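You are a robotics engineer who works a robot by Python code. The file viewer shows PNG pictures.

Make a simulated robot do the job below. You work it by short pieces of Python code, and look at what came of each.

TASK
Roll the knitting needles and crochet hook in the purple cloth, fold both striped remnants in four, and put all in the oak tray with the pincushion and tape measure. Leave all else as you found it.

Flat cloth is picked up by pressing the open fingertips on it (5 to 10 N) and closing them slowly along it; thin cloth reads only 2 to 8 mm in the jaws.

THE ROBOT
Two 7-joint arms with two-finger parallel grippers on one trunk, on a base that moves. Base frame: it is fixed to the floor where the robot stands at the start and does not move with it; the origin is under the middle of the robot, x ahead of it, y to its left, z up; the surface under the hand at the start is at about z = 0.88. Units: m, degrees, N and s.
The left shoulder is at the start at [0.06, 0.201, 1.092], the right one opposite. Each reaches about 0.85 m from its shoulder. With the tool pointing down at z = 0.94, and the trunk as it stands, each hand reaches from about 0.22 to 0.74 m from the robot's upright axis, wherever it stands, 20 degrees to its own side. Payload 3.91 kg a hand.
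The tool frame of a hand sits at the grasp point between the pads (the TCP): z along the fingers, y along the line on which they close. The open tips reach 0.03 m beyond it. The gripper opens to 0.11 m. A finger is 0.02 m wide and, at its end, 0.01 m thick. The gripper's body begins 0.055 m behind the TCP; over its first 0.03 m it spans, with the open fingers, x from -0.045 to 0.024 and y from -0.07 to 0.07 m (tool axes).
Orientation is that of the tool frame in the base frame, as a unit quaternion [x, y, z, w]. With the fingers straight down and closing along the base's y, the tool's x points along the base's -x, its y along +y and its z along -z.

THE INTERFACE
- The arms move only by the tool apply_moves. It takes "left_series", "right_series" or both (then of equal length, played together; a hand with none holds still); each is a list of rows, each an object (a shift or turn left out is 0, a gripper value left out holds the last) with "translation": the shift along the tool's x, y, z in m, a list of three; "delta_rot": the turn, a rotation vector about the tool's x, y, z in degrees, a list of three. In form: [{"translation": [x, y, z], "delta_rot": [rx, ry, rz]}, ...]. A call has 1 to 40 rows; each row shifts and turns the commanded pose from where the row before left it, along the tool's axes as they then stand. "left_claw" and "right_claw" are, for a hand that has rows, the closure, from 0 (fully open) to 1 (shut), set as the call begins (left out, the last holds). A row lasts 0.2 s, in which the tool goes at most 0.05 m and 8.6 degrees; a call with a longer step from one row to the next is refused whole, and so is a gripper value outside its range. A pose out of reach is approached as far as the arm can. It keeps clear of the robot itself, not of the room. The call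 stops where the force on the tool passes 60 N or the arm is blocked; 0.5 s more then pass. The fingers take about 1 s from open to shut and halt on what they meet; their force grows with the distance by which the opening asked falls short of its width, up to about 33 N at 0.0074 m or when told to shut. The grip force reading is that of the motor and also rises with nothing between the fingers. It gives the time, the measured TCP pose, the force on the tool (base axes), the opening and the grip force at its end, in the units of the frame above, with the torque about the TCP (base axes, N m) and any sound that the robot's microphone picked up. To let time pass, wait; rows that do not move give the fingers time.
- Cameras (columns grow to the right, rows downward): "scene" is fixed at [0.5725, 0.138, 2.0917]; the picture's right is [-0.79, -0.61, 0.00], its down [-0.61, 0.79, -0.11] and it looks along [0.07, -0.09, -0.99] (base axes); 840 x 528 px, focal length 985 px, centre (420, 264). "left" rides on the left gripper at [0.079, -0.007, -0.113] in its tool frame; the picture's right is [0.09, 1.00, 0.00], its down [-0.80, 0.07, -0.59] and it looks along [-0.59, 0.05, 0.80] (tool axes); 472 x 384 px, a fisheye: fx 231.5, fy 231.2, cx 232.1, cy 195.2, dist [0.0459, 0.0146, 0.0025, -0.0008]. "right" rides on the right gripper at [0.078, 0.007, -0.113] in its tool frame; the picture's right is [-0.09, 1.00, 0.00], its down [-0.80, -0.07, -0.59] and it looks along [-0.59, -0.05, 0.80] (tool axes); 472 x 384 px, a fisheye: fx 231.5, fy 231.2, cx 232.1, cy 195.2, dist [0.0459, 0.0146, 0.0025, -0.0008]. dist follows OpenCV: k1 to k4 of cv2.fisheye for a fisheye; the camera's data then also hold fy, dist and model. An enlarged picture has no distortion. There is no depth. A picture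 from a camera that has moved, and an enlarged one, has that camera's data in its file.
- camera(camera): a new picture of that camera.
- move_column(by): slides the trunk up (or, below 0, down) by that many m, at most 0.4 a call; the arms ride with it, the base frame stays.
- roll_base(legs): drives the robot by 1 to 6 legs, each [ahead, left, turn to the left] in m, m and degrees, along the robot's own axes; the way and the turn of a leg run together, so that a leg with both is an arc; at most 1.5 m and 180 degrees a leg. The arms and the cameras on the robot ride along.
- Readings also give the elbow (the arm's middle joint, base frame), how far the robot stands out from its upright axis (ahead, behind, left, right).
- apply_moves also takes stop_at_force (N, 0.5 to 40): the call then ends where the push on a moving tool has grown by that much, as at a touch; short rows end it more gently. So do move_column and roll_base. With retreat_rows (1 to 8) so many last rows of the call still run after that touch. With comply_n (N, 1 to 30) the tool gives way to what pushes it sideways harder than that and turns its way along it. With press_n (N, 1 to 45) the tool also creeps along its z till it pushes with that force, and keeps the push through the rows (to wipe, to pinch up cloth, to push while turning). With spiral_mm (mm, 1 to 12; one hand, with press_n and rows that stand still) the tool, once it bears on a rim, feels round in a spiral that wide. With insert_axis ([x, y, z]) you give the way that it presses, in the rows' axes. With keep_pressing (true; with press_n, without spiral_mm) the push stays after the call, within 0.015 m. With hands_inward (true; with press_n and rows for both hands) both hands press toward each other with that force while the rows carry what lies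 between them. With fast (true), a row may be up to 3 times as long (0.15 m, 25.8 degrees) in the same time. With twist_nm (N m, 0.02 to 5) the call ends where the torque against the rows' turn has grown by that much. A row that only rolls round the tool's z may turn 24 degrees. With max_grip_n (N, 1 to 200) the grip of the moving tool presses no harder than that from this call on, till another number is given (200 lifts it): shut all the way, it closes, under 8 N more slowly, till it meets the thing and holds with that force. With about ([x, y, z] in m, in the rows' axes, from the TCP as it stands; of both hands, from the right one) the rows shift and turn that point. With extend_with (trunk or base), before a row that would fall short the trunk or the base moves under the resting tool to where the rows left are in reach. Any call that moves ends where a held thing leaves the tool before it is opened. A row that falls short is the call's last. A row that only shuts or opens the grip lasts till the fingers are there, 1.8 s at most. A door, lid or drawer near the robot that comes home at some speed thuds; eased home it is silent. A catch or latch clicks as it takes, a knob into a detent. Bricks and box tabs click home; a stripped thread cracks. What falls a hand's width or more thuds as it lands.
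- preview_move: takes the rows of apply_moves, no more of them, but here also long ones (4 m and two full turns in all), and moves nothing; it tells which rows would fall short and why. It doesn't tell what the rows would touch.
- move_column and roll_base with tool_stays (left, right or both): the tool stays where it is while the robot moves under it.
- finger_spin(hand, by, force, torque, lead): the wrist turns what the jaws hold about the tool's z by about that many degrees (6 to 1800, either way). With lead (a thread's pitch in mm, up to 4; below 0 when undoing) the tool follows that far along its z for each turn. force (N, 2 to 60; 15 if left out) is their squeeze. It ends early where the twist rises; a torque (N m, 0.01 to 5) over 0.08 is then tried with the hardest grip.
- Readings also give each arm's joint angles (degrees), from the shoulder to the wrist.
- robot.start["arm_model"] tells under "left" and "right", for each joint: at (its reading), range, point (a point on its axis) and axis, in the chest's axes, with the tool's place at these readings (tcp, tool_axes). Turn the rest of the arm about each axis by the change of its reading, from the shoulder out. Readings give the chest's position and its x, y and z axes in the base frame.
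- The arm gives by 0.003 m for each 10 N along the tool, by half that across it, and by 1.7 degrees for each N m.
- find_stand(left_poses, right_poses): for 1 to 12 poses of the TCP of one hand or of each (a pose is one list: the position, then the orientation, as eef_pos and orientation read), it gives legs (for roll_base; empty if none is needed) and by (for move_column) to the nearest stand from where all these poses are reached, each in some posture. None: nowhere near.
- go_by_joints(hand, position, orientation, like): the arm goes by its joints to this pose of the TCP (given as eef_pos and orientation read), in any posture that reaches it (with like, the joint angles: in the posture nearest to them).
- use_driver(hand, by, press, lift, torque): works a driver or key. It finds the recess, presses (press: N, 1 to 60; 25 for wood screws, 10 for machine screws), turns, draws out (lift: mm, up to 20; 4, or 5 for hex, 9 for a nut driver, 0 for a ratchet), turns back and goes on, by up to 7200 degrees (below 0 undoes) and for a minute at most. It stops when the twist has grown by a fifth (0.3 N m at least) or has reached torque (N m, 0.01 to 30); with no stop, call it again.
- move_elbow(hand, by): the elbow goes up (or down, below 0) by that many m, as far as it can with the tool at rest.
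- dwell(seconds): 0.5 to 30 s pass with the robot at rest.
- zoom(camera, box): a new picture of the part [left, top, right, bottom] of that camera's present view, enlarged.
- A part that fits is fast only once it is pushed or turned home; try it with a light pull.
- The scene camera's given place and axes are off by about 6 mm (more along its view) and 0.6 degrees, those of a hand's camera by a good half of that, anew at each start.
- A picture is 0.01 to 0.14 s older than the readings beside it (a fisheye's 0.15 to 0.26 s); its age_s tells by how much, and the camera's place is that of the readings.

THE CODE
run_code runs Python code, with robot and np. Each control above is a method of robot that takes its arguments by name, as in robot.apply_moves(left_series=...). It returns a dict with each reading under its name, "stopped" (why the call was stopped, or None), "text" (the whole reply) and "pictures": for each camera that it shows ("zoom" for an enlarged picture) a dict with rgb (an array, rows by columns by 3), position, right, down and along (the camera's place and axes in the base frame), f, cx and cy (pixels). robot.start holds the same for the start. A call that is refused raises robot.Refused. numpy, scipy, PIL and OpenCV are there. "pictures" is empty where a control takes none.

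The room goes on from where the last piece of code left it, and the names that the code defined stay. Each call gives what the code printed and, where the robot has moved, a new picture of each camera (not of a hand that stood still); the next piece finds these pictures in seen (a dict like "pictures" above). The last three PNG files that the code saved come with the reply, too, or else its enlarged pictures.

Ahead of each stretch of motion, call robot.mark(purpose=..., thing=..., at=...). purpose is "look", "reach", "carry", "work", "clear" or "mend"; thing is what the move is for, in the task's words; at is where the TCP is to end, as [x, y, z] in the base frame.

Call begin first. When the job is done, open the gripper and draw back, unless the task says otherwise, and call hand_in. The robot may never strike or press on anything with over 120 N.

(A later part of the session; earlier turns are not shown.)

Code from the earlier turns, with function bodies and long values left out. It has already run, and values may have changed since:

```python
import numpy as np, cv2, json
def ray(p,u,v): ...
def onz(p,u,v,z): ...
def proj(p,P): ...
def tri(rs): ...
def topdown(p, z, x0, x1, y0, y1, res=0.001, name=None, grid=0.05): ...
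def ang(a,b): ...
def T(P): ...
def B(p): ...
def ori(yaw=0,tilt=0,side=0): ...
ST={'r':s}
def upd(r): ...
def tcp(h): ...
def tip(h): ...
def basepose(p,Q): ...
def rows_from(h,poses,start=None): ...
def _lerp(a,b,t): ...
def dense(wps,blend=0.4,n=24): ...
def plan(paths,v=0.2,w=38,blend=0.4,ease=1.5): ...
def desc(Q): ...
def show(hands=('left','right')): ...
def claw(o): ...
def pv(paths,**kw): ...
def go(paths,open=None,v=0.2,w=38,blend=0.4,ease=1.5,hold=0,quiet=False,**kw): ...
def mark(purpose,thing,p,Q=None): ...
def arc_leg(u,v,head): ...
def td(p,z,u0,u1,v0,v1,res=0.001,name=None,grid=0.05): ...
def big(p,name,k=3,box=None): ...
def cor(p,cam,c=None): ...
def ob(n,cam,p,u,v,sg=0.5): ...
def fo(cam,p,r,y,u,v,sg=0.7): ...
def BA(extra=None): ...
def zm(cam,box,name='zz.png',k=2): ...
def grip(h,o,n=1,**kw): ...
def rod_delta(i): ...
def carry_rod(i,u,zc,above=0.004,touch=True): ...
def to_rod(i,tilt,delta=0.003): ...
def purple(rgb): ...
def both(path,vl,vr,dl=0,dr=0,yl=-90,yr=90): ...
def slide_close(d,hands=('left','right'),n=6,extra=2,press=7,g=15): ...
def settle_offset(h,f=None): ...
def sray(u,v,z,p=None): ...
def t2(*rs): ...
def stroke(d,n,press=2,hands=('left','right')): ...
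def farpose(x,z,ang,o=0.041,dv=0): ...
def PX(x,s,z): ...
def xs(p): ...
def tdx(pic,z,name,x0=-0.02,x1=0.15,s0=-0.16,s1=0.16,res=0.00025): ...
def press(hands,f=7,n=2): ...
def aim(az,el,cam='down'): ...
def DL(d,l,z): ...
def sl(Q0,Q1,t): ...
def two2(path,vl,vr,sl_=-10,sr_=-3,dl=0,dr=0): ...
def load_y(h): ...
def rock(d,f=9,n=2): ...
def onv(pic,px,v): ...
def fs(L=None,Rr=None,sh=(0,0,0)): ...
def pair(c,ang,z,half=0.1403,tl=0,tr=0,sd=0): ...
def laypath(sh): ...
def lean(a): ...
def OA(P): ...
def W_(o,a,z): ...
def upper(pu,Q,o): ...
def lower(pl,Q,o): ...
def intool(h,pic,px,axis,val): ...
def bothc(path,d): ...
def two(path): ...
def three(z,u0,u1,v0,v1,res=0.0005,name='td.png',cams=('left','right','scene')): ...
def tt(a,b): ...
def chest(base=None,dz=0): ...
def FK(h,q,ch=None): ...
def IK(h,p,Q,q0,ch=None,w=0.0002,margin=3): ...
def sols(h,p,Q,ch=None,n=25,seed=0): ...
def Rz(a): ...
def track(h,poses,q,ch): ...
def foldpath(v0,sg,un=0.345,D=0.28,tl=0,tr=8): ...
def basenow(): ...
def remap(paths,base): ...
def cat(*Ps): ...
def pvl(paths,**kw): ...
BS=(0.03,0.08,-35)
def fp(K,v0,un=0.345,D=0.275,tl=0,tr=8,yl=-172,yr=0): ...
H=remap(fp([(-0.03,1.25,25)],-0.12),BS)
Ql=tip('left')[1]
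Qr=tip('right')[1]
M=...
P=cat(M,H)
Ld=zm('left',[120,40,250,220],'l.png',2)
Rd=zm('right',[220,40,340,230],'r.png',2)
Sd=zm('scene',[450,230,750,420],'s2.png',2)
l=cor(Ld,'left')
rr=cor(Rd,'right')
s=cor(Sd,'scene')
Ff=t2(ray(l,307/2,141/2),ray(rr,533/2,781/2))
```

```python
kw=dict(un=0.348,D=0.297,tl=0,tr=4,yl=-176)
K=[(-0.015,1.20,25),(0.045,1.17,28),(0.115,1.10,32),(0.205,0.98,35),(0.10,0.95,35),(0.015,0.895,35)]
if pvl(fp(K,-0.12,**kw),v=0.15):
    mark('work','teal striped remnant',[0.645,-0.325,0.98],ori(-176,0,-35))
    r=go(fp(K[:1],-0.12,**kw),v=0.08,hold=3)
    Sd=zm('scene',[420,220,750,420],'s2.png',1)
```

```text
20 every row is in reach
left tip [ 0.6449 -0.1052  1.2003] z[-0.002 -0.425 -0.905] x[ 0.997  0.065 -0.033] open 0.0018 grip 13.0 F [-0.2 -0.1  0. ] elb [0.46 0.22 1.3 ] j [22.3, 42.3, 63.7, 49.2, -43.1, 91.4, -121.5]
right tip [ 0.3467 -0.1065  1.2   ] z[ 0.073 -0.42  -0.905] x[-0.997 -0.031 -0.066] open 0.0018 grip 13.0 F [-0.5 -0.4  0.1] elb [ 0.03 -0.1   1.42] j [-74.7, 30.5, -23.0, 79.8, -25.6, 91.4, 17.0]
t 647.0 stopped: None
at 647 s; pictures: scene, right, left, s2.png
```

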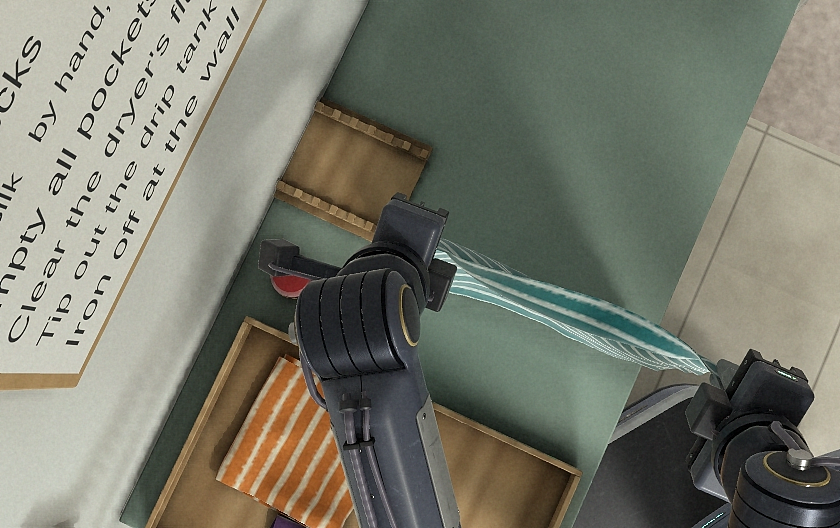

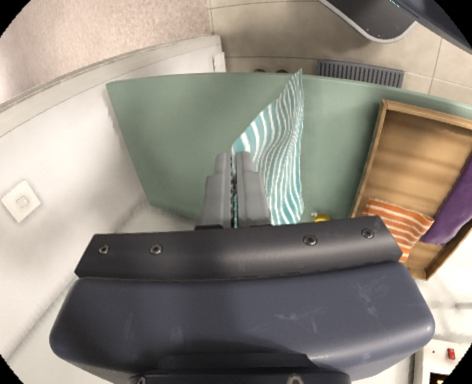

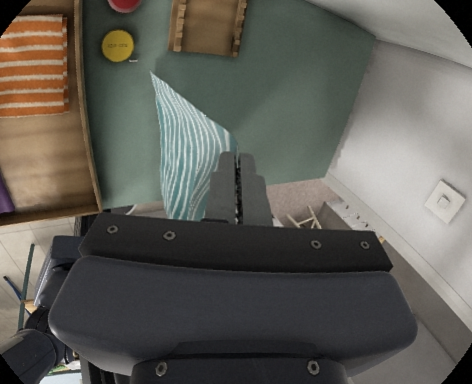

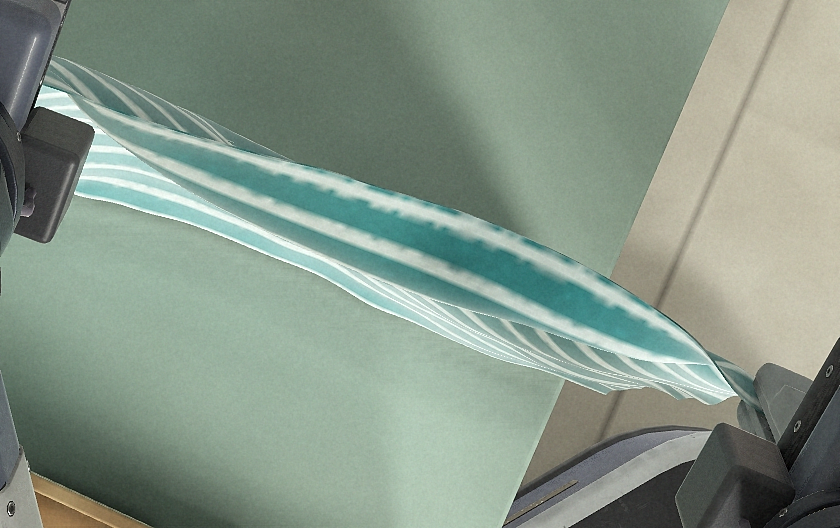

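```python
p,Q=tip('left')
r=go({'left':[(p+[0.016,0,0],Q)]},v=0.015,stop_at_force=1.2,hold=2);show(['right'])
print(np.linalg.norm(tip('left')[0]-tip('right')[0]))
Sd=zm('scene',[420,220,750,420],'s2.png',1)
```

```text
left tip [ 0.6571 -0.1051  1.2004] z[ 0.001 -0.421 -0.907] x[ 0.998  0.062 -0.028] open 0.0018 grip 13.4 F [-0.6 -0.1 -0.1] elb [0.46 0.21 1.3 ] j [20.6, 43.7, 62.6, 45.3, -44.1, 92.8, -123.5]
t 649.0 stopped: stopped in row 7 (left hand): the force on the tool changed by as much as was asked; the commanded pose now lies on the row's line, as far along as the tool got
right tip [ 0.3466 -0.1065  1.2001] z[ 0.073 -0.42  -0.905] x[-0.997 -0.031 -0.066] open 0.0018 grip 13.4 F [ 0.  -0.4 -0.5] elb [ 0.03 -0.1   1.42] j [-74.7, 30.5, -23.0, 79.9, -25.6, 91.4, 17.0]
t 649.0 stopped: stopped in row 7 (left hand): the force on the tool changed by as much as was asked; the commanded pose now lies on the row's line, as far along as the tool got
0.31050907319034476
at 649 s; pictures: scene, left, s2.png
```

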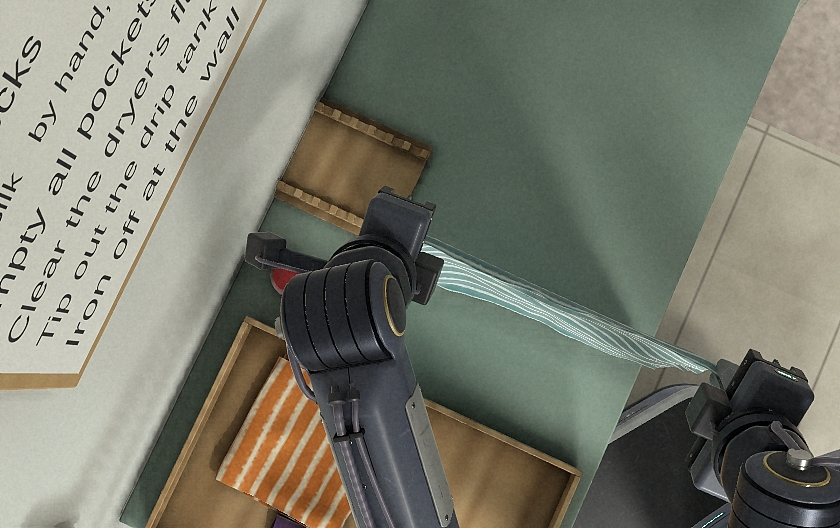

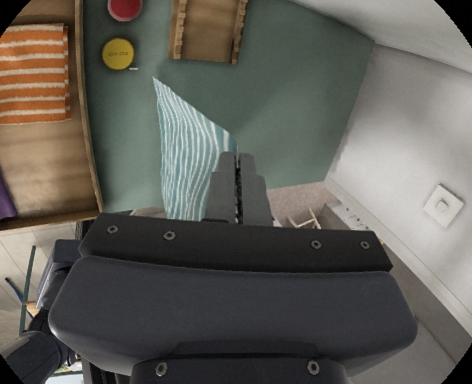

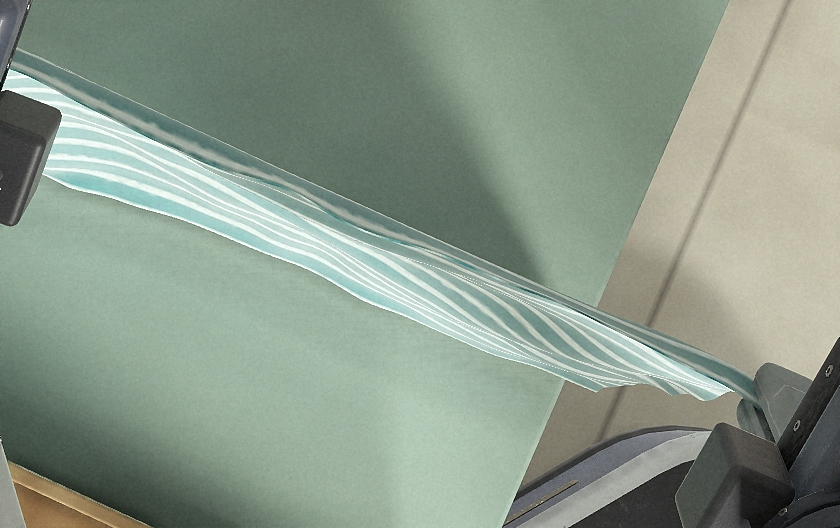

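```python
kw=dict(un=0.347,D=0.3085,tl=0,tr=4,yl=-176)
K=[(0.045,1.172,28),(0.10,1.135,30),(0.16,1.07,33),(0.195,1.02,35),(0.21,0.985,35)]
K2=[(0.11,0.96,35),(0.015,0.895,35)]
if pvl(fp(K+K2,-0.12,**kw),v=0.12):
    r=go(fp(K,-0.12,**kw),v=0.12,hold=2)
    three(0.881,0.28,0.74,-0.40,-0.04,res=0.0007)
```

```text
24 every row is in reach
left tip [ 0.6558 -0.3305  0.9851] z[ 0.    -0.572 -0.82 ] x[ 0.998  0.056 -0.039] open 0.0018 grip 13.5 F [-0.1 -0.2  0.1] elb [0.49 0.07 1.17] j [6.4, 74.1, 55.6, 37.0, -52.3, 62.3, -120.9]
right tip [ 0.3487 -0.33    0.9851] z[ 0.073 -0.569 -0.819] x[-0.997 -0.039 -0.061] open 0.0018 grip 13.8 F [-0.7 -0.4  0.3] elb [ 0.11 -0.14  1.4 ] j [-52.3, 40.2, -33.8, 107.5, -46.9, 43.7, 21.6]
t 653.6 stopped: None
at 654 s; pictures: scene, right, left, td.png
```

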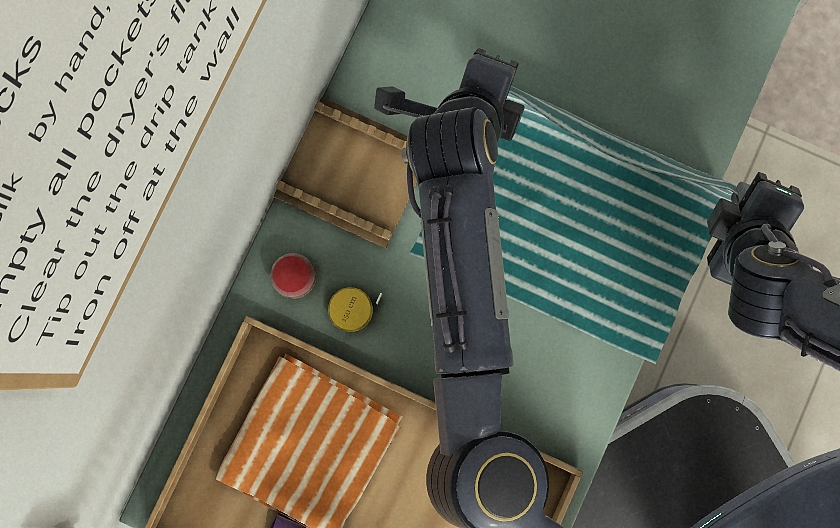

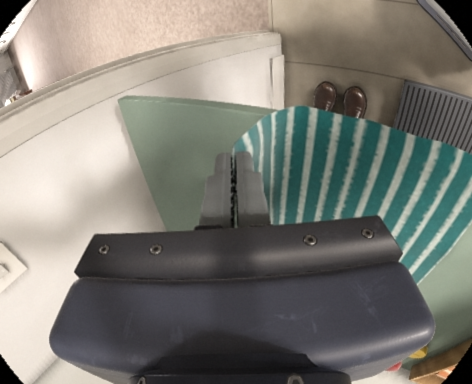

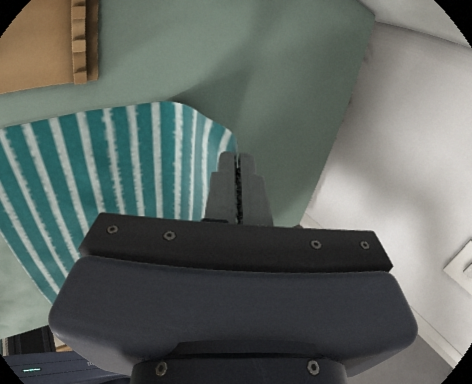

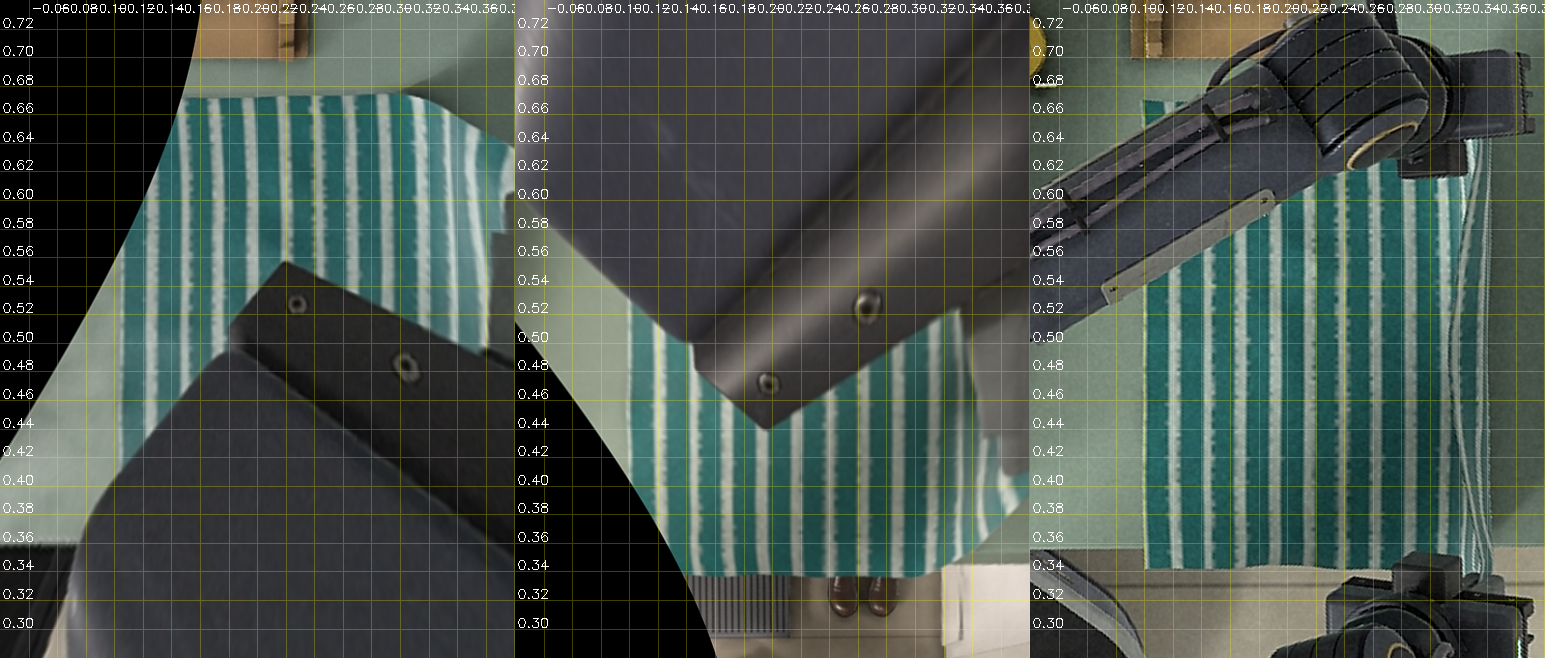

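```python
kw=dict(un=0.3505,D=0.3085,tl=0,tr=3,yl=-178)
K2=[(0.14,0.965,36),(0.07,0.94,38),(0.024,0.903,38)]
if pvl(fp(K2,-0.12,**kw),v=0.1):
    mark('work','teal striped remnant',[0.659,-0.141,0.895],ori(-178,0,-38))
    r=go(fp(K2,-0.12,**kw),v=0.1,hold=2)
    three(0.883,0.28,0.74,-0.36,-0.04,res=0.0007)
    Ld=zm('left',[150,80,350,240],'l.png',2);Rd=zm('right',[120,80,320,240],'r.png',2)
```

```text
12 every row is in reach
left tip [ 0.6592 -0.1434  0.9023] z[-0.003 -0.615 -0.788] x[ 0.999  0.027 -0.024] open 0.0018 grip 13.6 F [-0.4 -0.   0. ] elb [0.52 0.27 1.16] j [42.0, 65.1, 59.1, 77.4, -52.2, 44.9, -127.1]
right tip [ 0.3497 -0.1446  0.9027] z[ 0.053 -0.62  -0.783] x[-0.999 -0.035 -0.04 ] open 0.0018 grip 13.4 F [ 0.3 -0.7  0.2] elb [ 0.16 -0.01  1.34] j [-71.3, 61.1, -25.2, 105.6, -36.9, 48.7, 44.9]
t 657.1 stopped: None
at 657 s; pictures: scene, right, left, td.png, l.png, r.png
```

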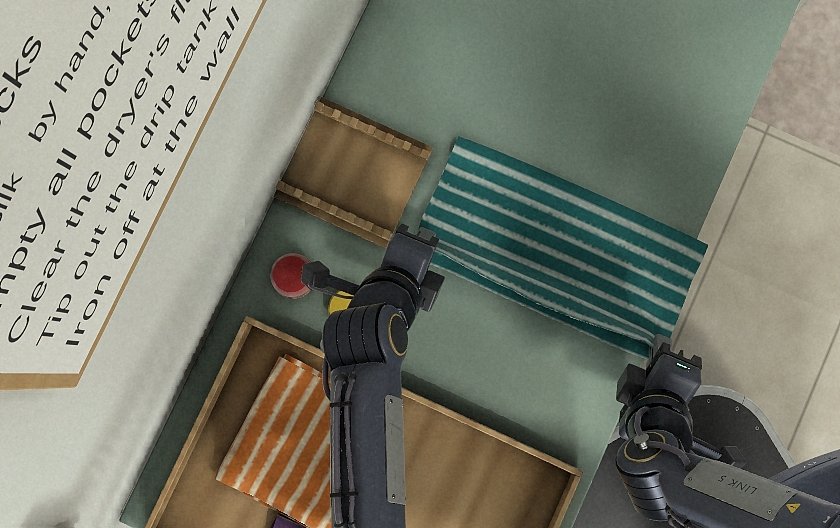

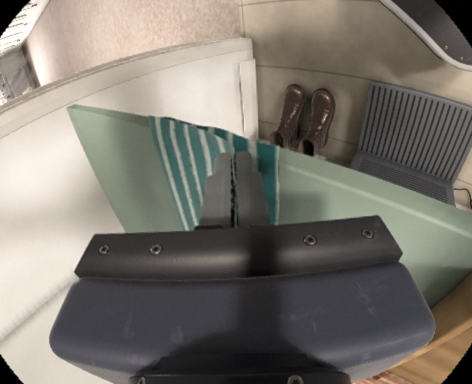

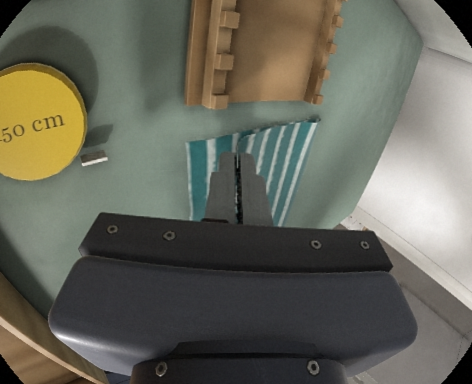

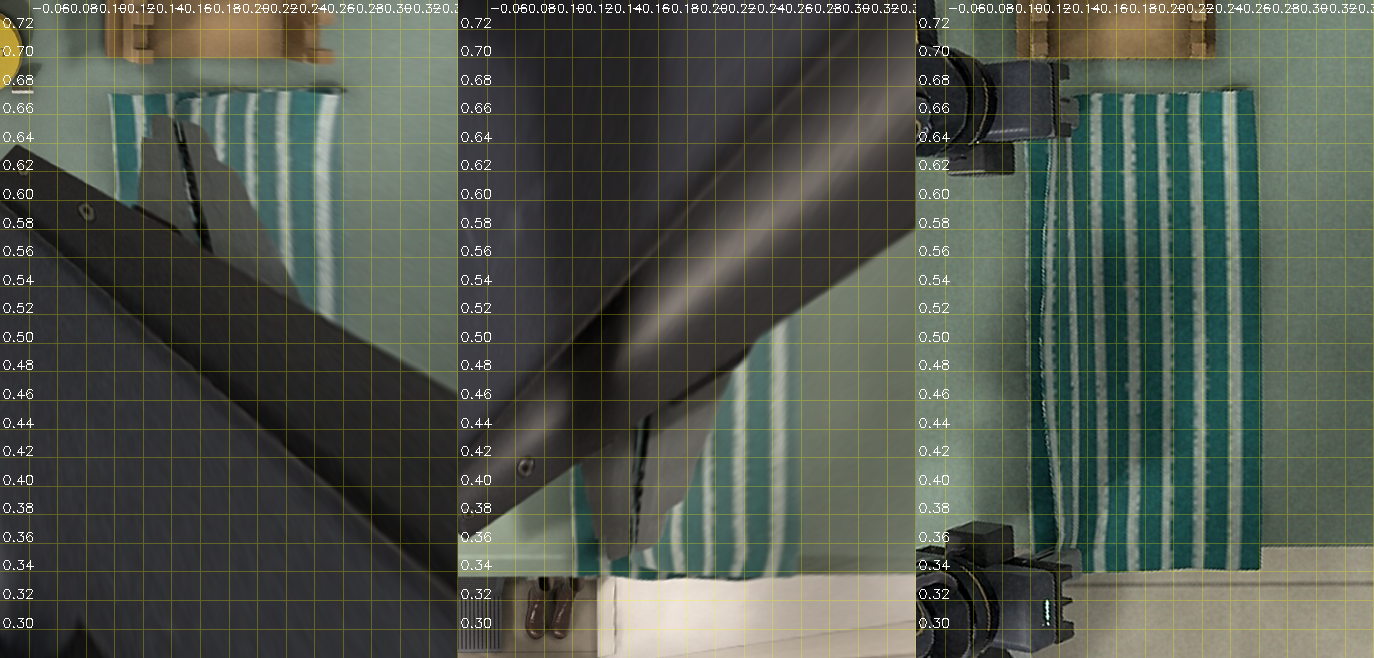

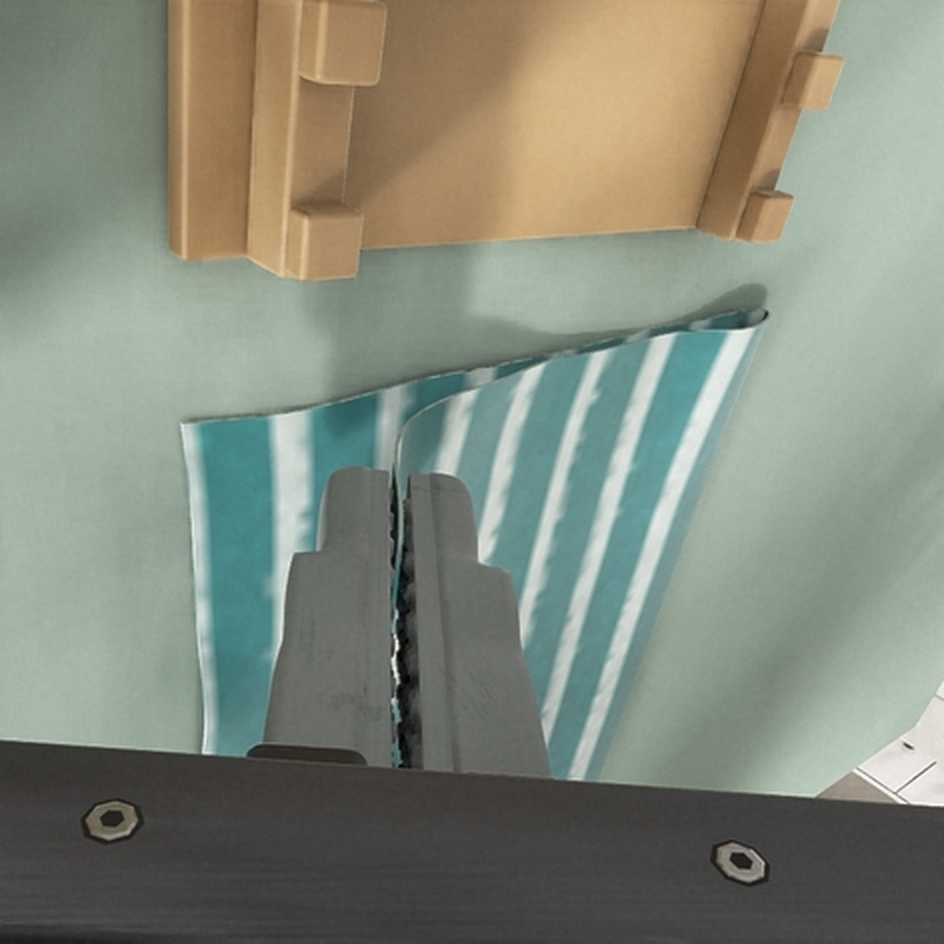

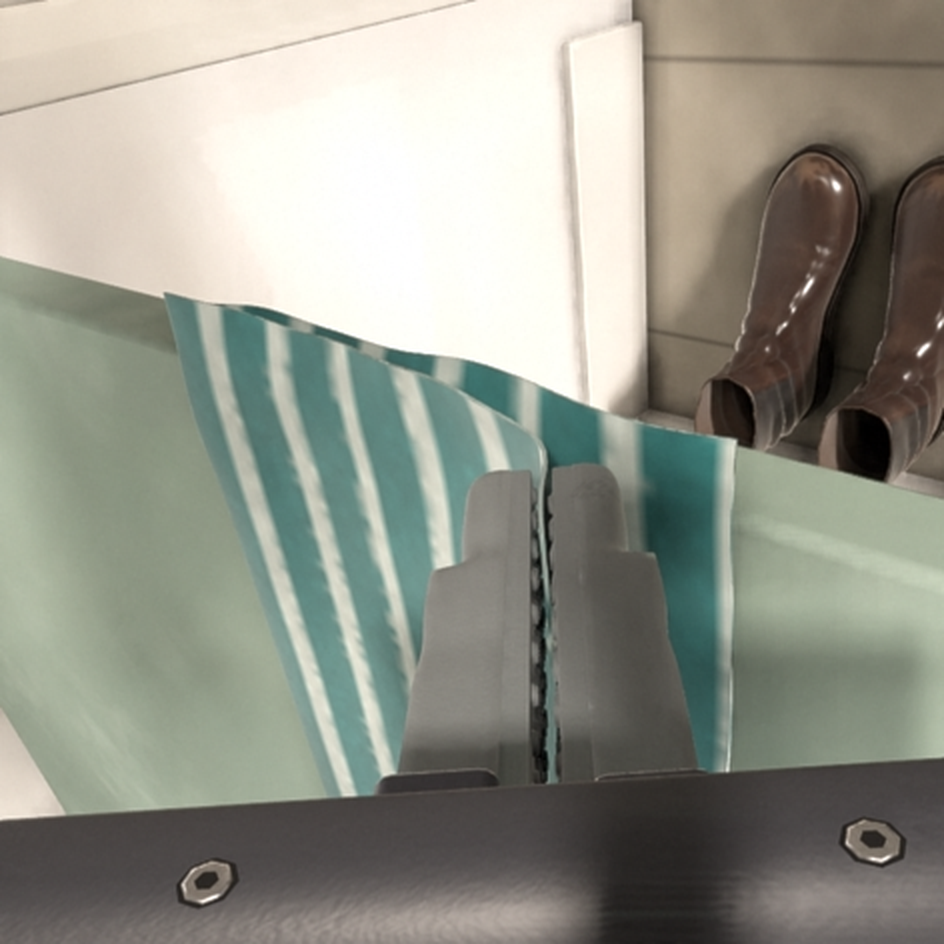

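```python
r=go(fp([(0.0215,0.894,38)],-0.12,**kw),v=0.05,quiet=True)
mark('clear','teal striped remnant',[0.659,-0.095,0.94],ori(-178,0,-38))
a={'left_series':[dict(translation=[0,0,0])]*2,'right_series':[dict(translation=[0,0,0])]*2,'left_claw':claw(0.014),'right_claw':claw(0.014)}
r=upd(robot.apply_moves(**a,max_grip_n=30));show()
r=go(fp([(0.003,0.906,38),(-0.022,0.945,38)],-0.12,**kw),v=0.08,hold=2)
three(0.883,0.28,0.74,-0.36,-0.04,res=0.0007)
Ld=zm('left',[170,60,370,230],'l.png',2);Rd=zm('right',[100,60,300,230],'r.png',2)
```

```text
left tip [ 0.6584 -0.1422  0.8939] z[-0.005 -0.616 -0.787] x[ 0.999  0.026 -0.026] open 0.0138 grip 0.0 F [-0.3 -0.2  0.2] elb [0.52 0.27 1.15] j [42.3, 65.8, 58.6, 77.6, -52.5, 44.1, -127.4]
right tip [ 0.3507 -0.1417  0.8934] z[ 0.049 -0.613 -0.789] x[-0.999 -0.034 -0.035] open 0.0138 grip 0.0 F [-0.5 -0.1  0.1] elb [ 0.16 -0.01  1.34] j [-70.8, 62.4, -24.7, 105.0, -36.5, 48.1, 45.2]
t 659.3 stopped: None
left tip [ 0.6592 -0.098   0.9454] z[ 0.003 -0.614 -0.789] x[ 0.999  0.027 -0.017] open 0.0138 grip 0.2 F [-0.3 -0.   0. ] elb [0.5  0.31 1.19] j [48.4, 58.5, 63.4, 81.8, -48.1, 48.6, -129.5]
right tip [ 0.3504 -0.098   0.9457] z[ 0.057 -0.617 -0.785] x[-0.998 -0.034 -0.045] open 0.0138 grip 0.2 F [-0.5 -0.4 -0.2] elb [ 0.13 -0.    1.36] j [-75.5, 56.9, -22.1, 101.5, -33.0, 58.7, 43.3]
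t 661.2 stopped: None
at 661 s; pictures: scene, right, left, td.png, l.png, r.png
```

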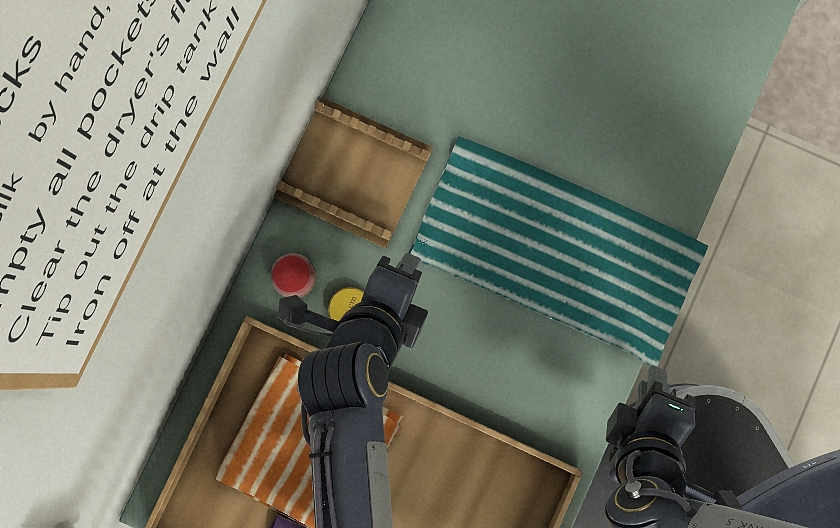

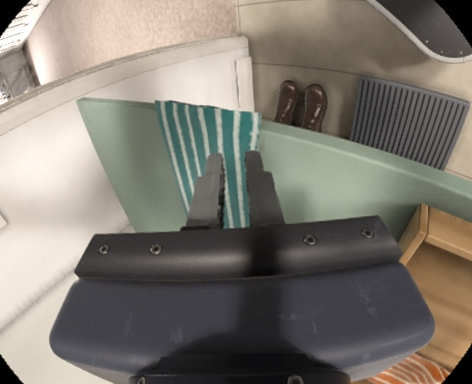

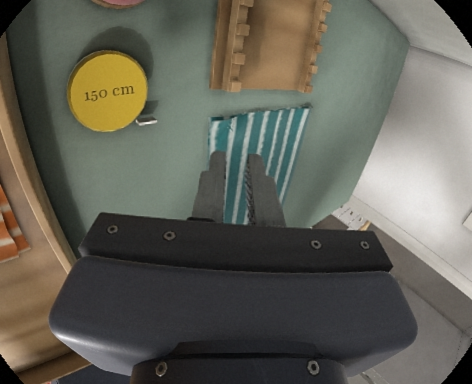

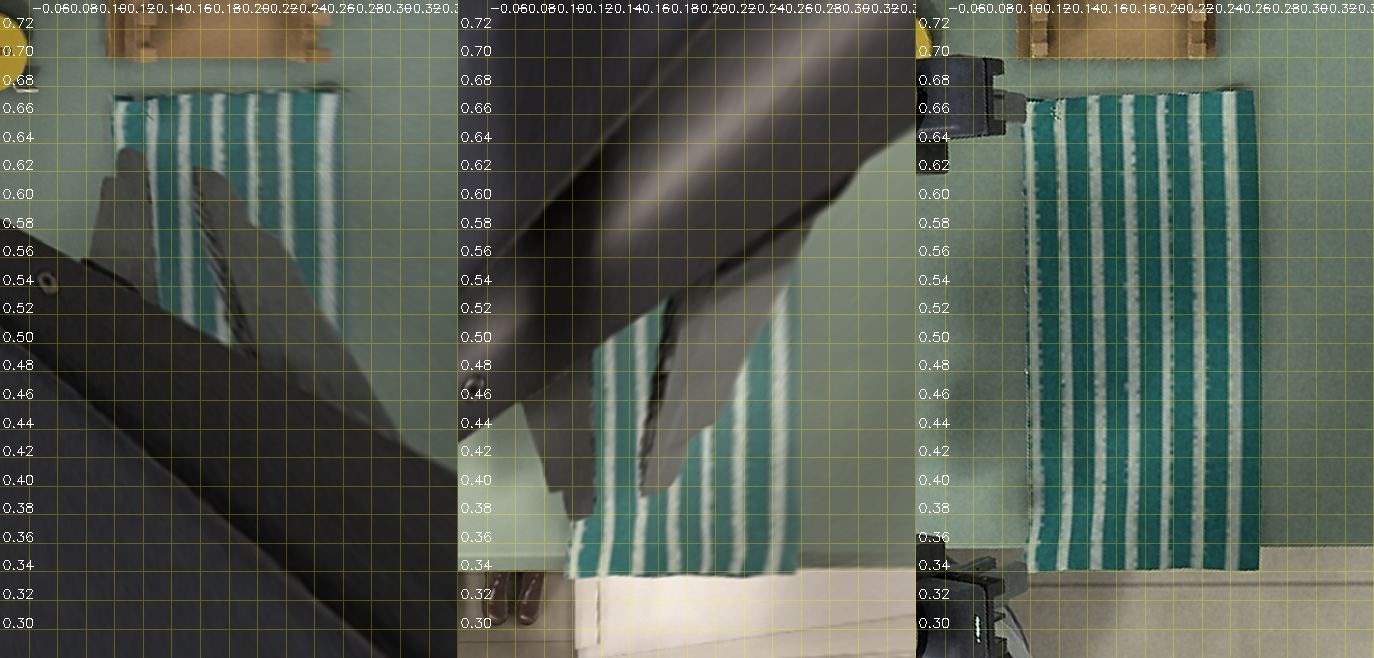

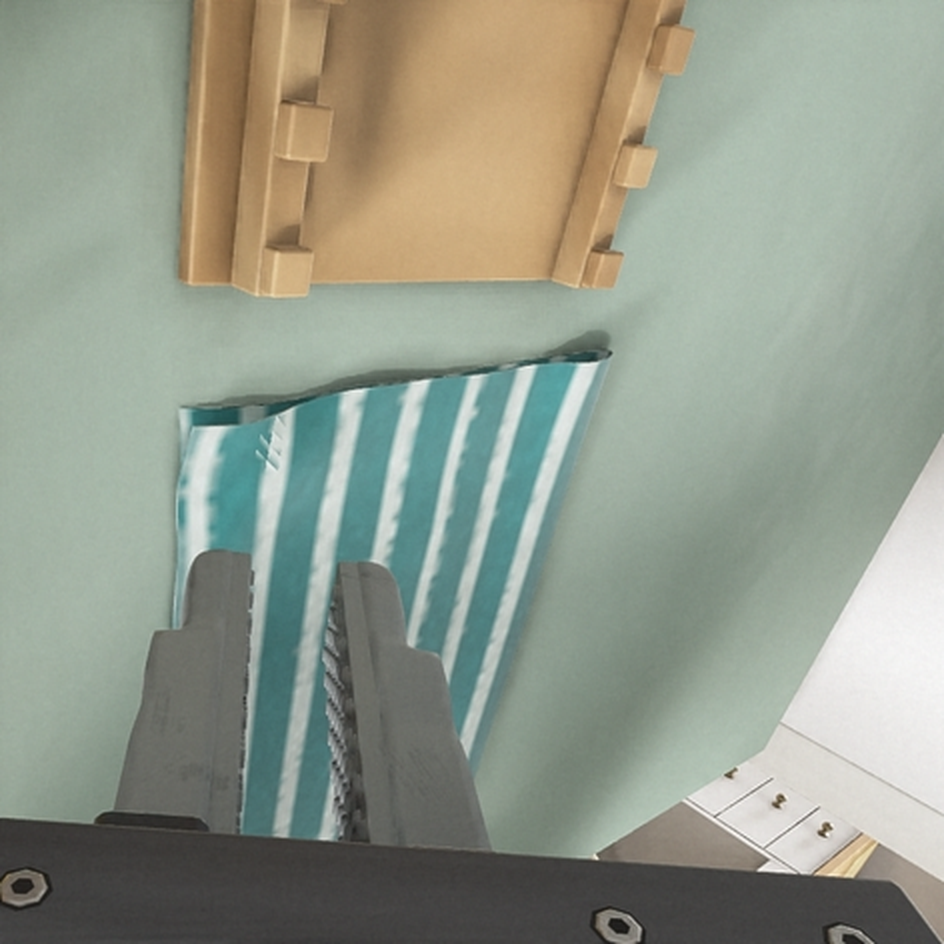

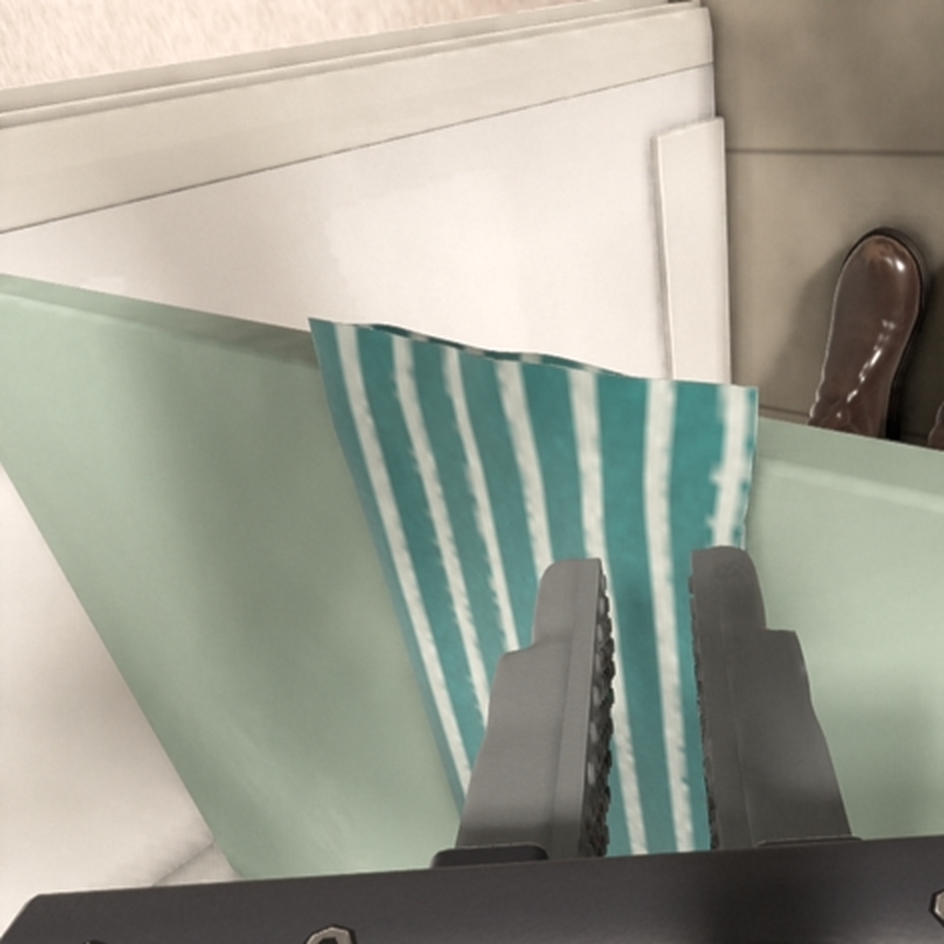

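```python
BS2=(-0.15,-0.198,0)
tl_=60
def pg2(u,z,t=60,vl=-0.131,vr=-0.266): return {'left':[([u,vl,z],ori(-90,t))],'right':[([u,vr,z],ori(90,t))]}
ch=chest(BS2)
for h in ('left','right'):
    q=np.array(ST['r'][h+'_joint angles'])
    path=[(np.array(remap({h:[tip(h)]},basenow())[h][0][0]),None)]
    o=track(h,cat(pg2(0.30,0.92),pg2(0.35,0.88),pg2(0.38,1.0,45))[h],q,ch)
    for x in o: print(h,np.round(x[0]),round(x[1],4),np.round(x[2][3],2),np.round(x[2][5],2))
pvl(remap(cat(pg2(0.31,0.93),pg2(0.325,0.885),pg2(0.352,0.88),pg2(0.38,1.0,45),pg2(0.42,1.25,30)),BS2),v=0.2)
```

```text
left [   6.   62.   36.  137.   34.  -89. -134.] 0.0 [0.21 0.09 1.23] [ 0.1  -0.13  1.04]
left [   8.   67.   30.  127.   26.  -82. -136.] 0.0 [0.22 0.09 1.21] [ 0.15 -0.13  1.  ]
left [   6.   39.   41.  117.   73.  -54. -168.] 0.0 [0.12 0.11 1.33] [ 0.21 -0.13  1.17]
right [-94. 100. -67. 137. -12. -40.   2.] 0.0 [-0.11 -0.07  1.15] [ 0.1  -0.27  1.04]
right [-85. 107. -67. 127.  -8. -41.   2.] 0.0 [-0.06 -0.06  1.11] [ 0.15 -0.27  1.  ]
right [-81.  89. -93. 117. -75. -47.  39.] 0.0 [-0.04 -0.09  1.22] [ 0.21 -0.27  1.17]
21 every row is in reach
at 661 s; pictures: scene
```

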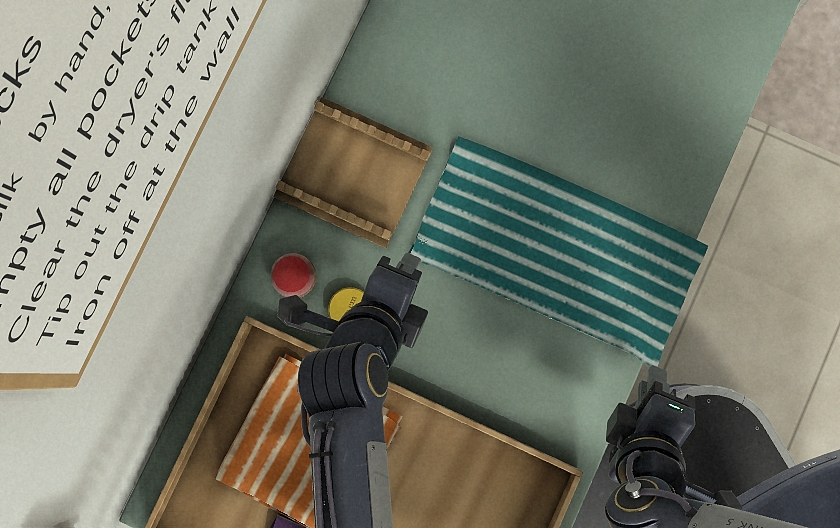

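```python
BS2=(-0.14,-0.198,0)
mark('reach','teal striped remnant',[0.30,-0.131,0.915],ori(-90,60))
r=upd(robot.roll_base(legs=[arc_leg(BS2[0],BS2[1],12.7)]));show();print(basenow())
Ql=tip('left')[1];Qr=tip('right')[1]
P={'left':[([0.36,-0.05,0.96],sl(Ql,ori(-90,60),0.5)),([0.305,-0.131,0.915],ori(-90,60))],'right':[([0.26,-0.24,0.94],sl(Qr,ori(90,60),0.5)),([0.305,-0.266,0.915],ori(90,60))]}
ok=pvl(P,v=0.15)
```

```text
left tip [0.4768 0.02   0.9455] z[ 0.356 -0.5   -0.79 ] x[ 0.801  0.598 -0.018] open 0.0138 grip 0.1 F [ 0.1 -0.2  0. ] elb [0.11 0.26 1.19] j [48.4, 58.5, 63.4, 81.8, -48.1, 48.6, -129.5]
right tip [ 0.2244 -0.1582  0.9456] z[ 0.402 -0.472 -0.785] x[-0.796 -0.604 -0.044] open 0.0138 grip 0.1 F [ 0.2 -0.9  0.3] elb [-0.01 -0.21  1.36] j [-75.5, 57.0, -22.1, 101.6, -33.0, 58.7, 43.3]
t 663.7 stopped: None
(np.float64(-0.13783370133797282), np.float64(-0.1981455040506206), 0.0)
11 every row is in reach
at 664 s; pictures: scene, right, left
```

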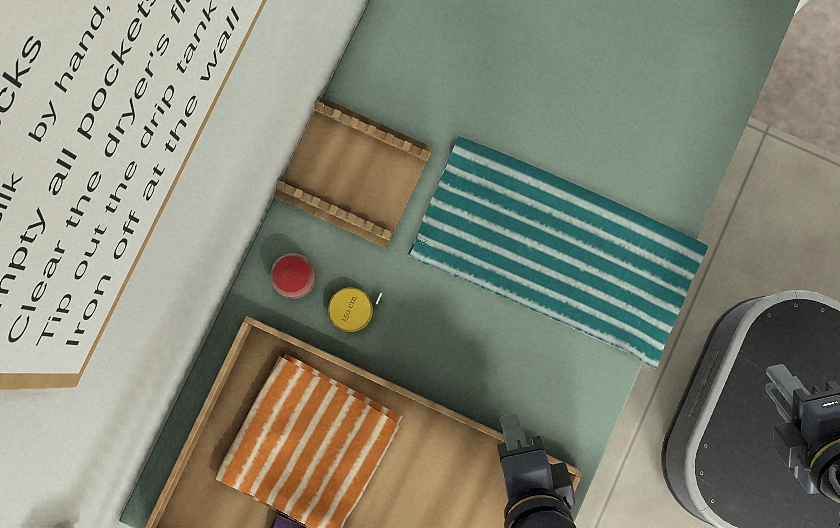

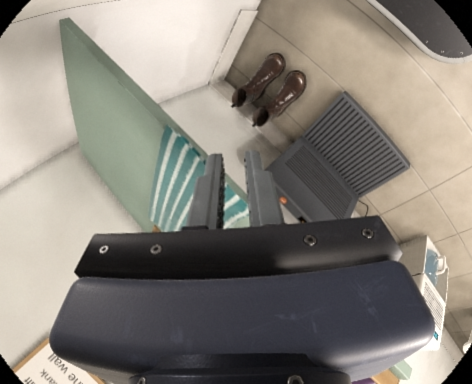

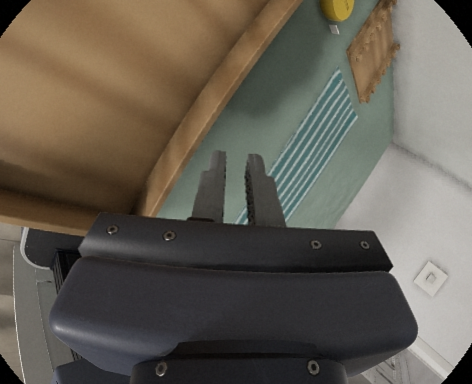

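```python
r=go(P,v=0.15,open={'left':0.04,'right':0.04},hold=2)
Ld=zm('left',[150,70,310,220],'l.png',2);Rd=zm('right',[160,70,320,220],'r.png',2);Sd=zm('scene',[620,220,760,390],'s2.png',2)
```

```text
left tip [ 0.3053 -0.1311  0.9148] z[ 0.866 -0.003 -0.501] x[ 0.002  1.    -0.002] open 0.0398 grip 0.2 F [-0.1 -0.1  0.1] elb [ 0.12 -0.11  1.34] j [-43.6, 54.6, -14.1, 138.6, 36.6, -63.6, -94.0]
right tip [ 0.3049 -0.2667  0.915 ] z[ 0.868 -0.002 -0.497] x[-0.004 -1.    -0.003] open 0.0398 grip 0.0 F [-0.4 -0.5  0.5] elb [ 0.04 -0.19  1.33] j [-67.2, 64.4, -36.7, 138.1, -148.9, 50.2, 109.3]
t 667.7 stopped: None
at 668 s; pictures: scene, right, left, l.png, r.png, s2.png
```

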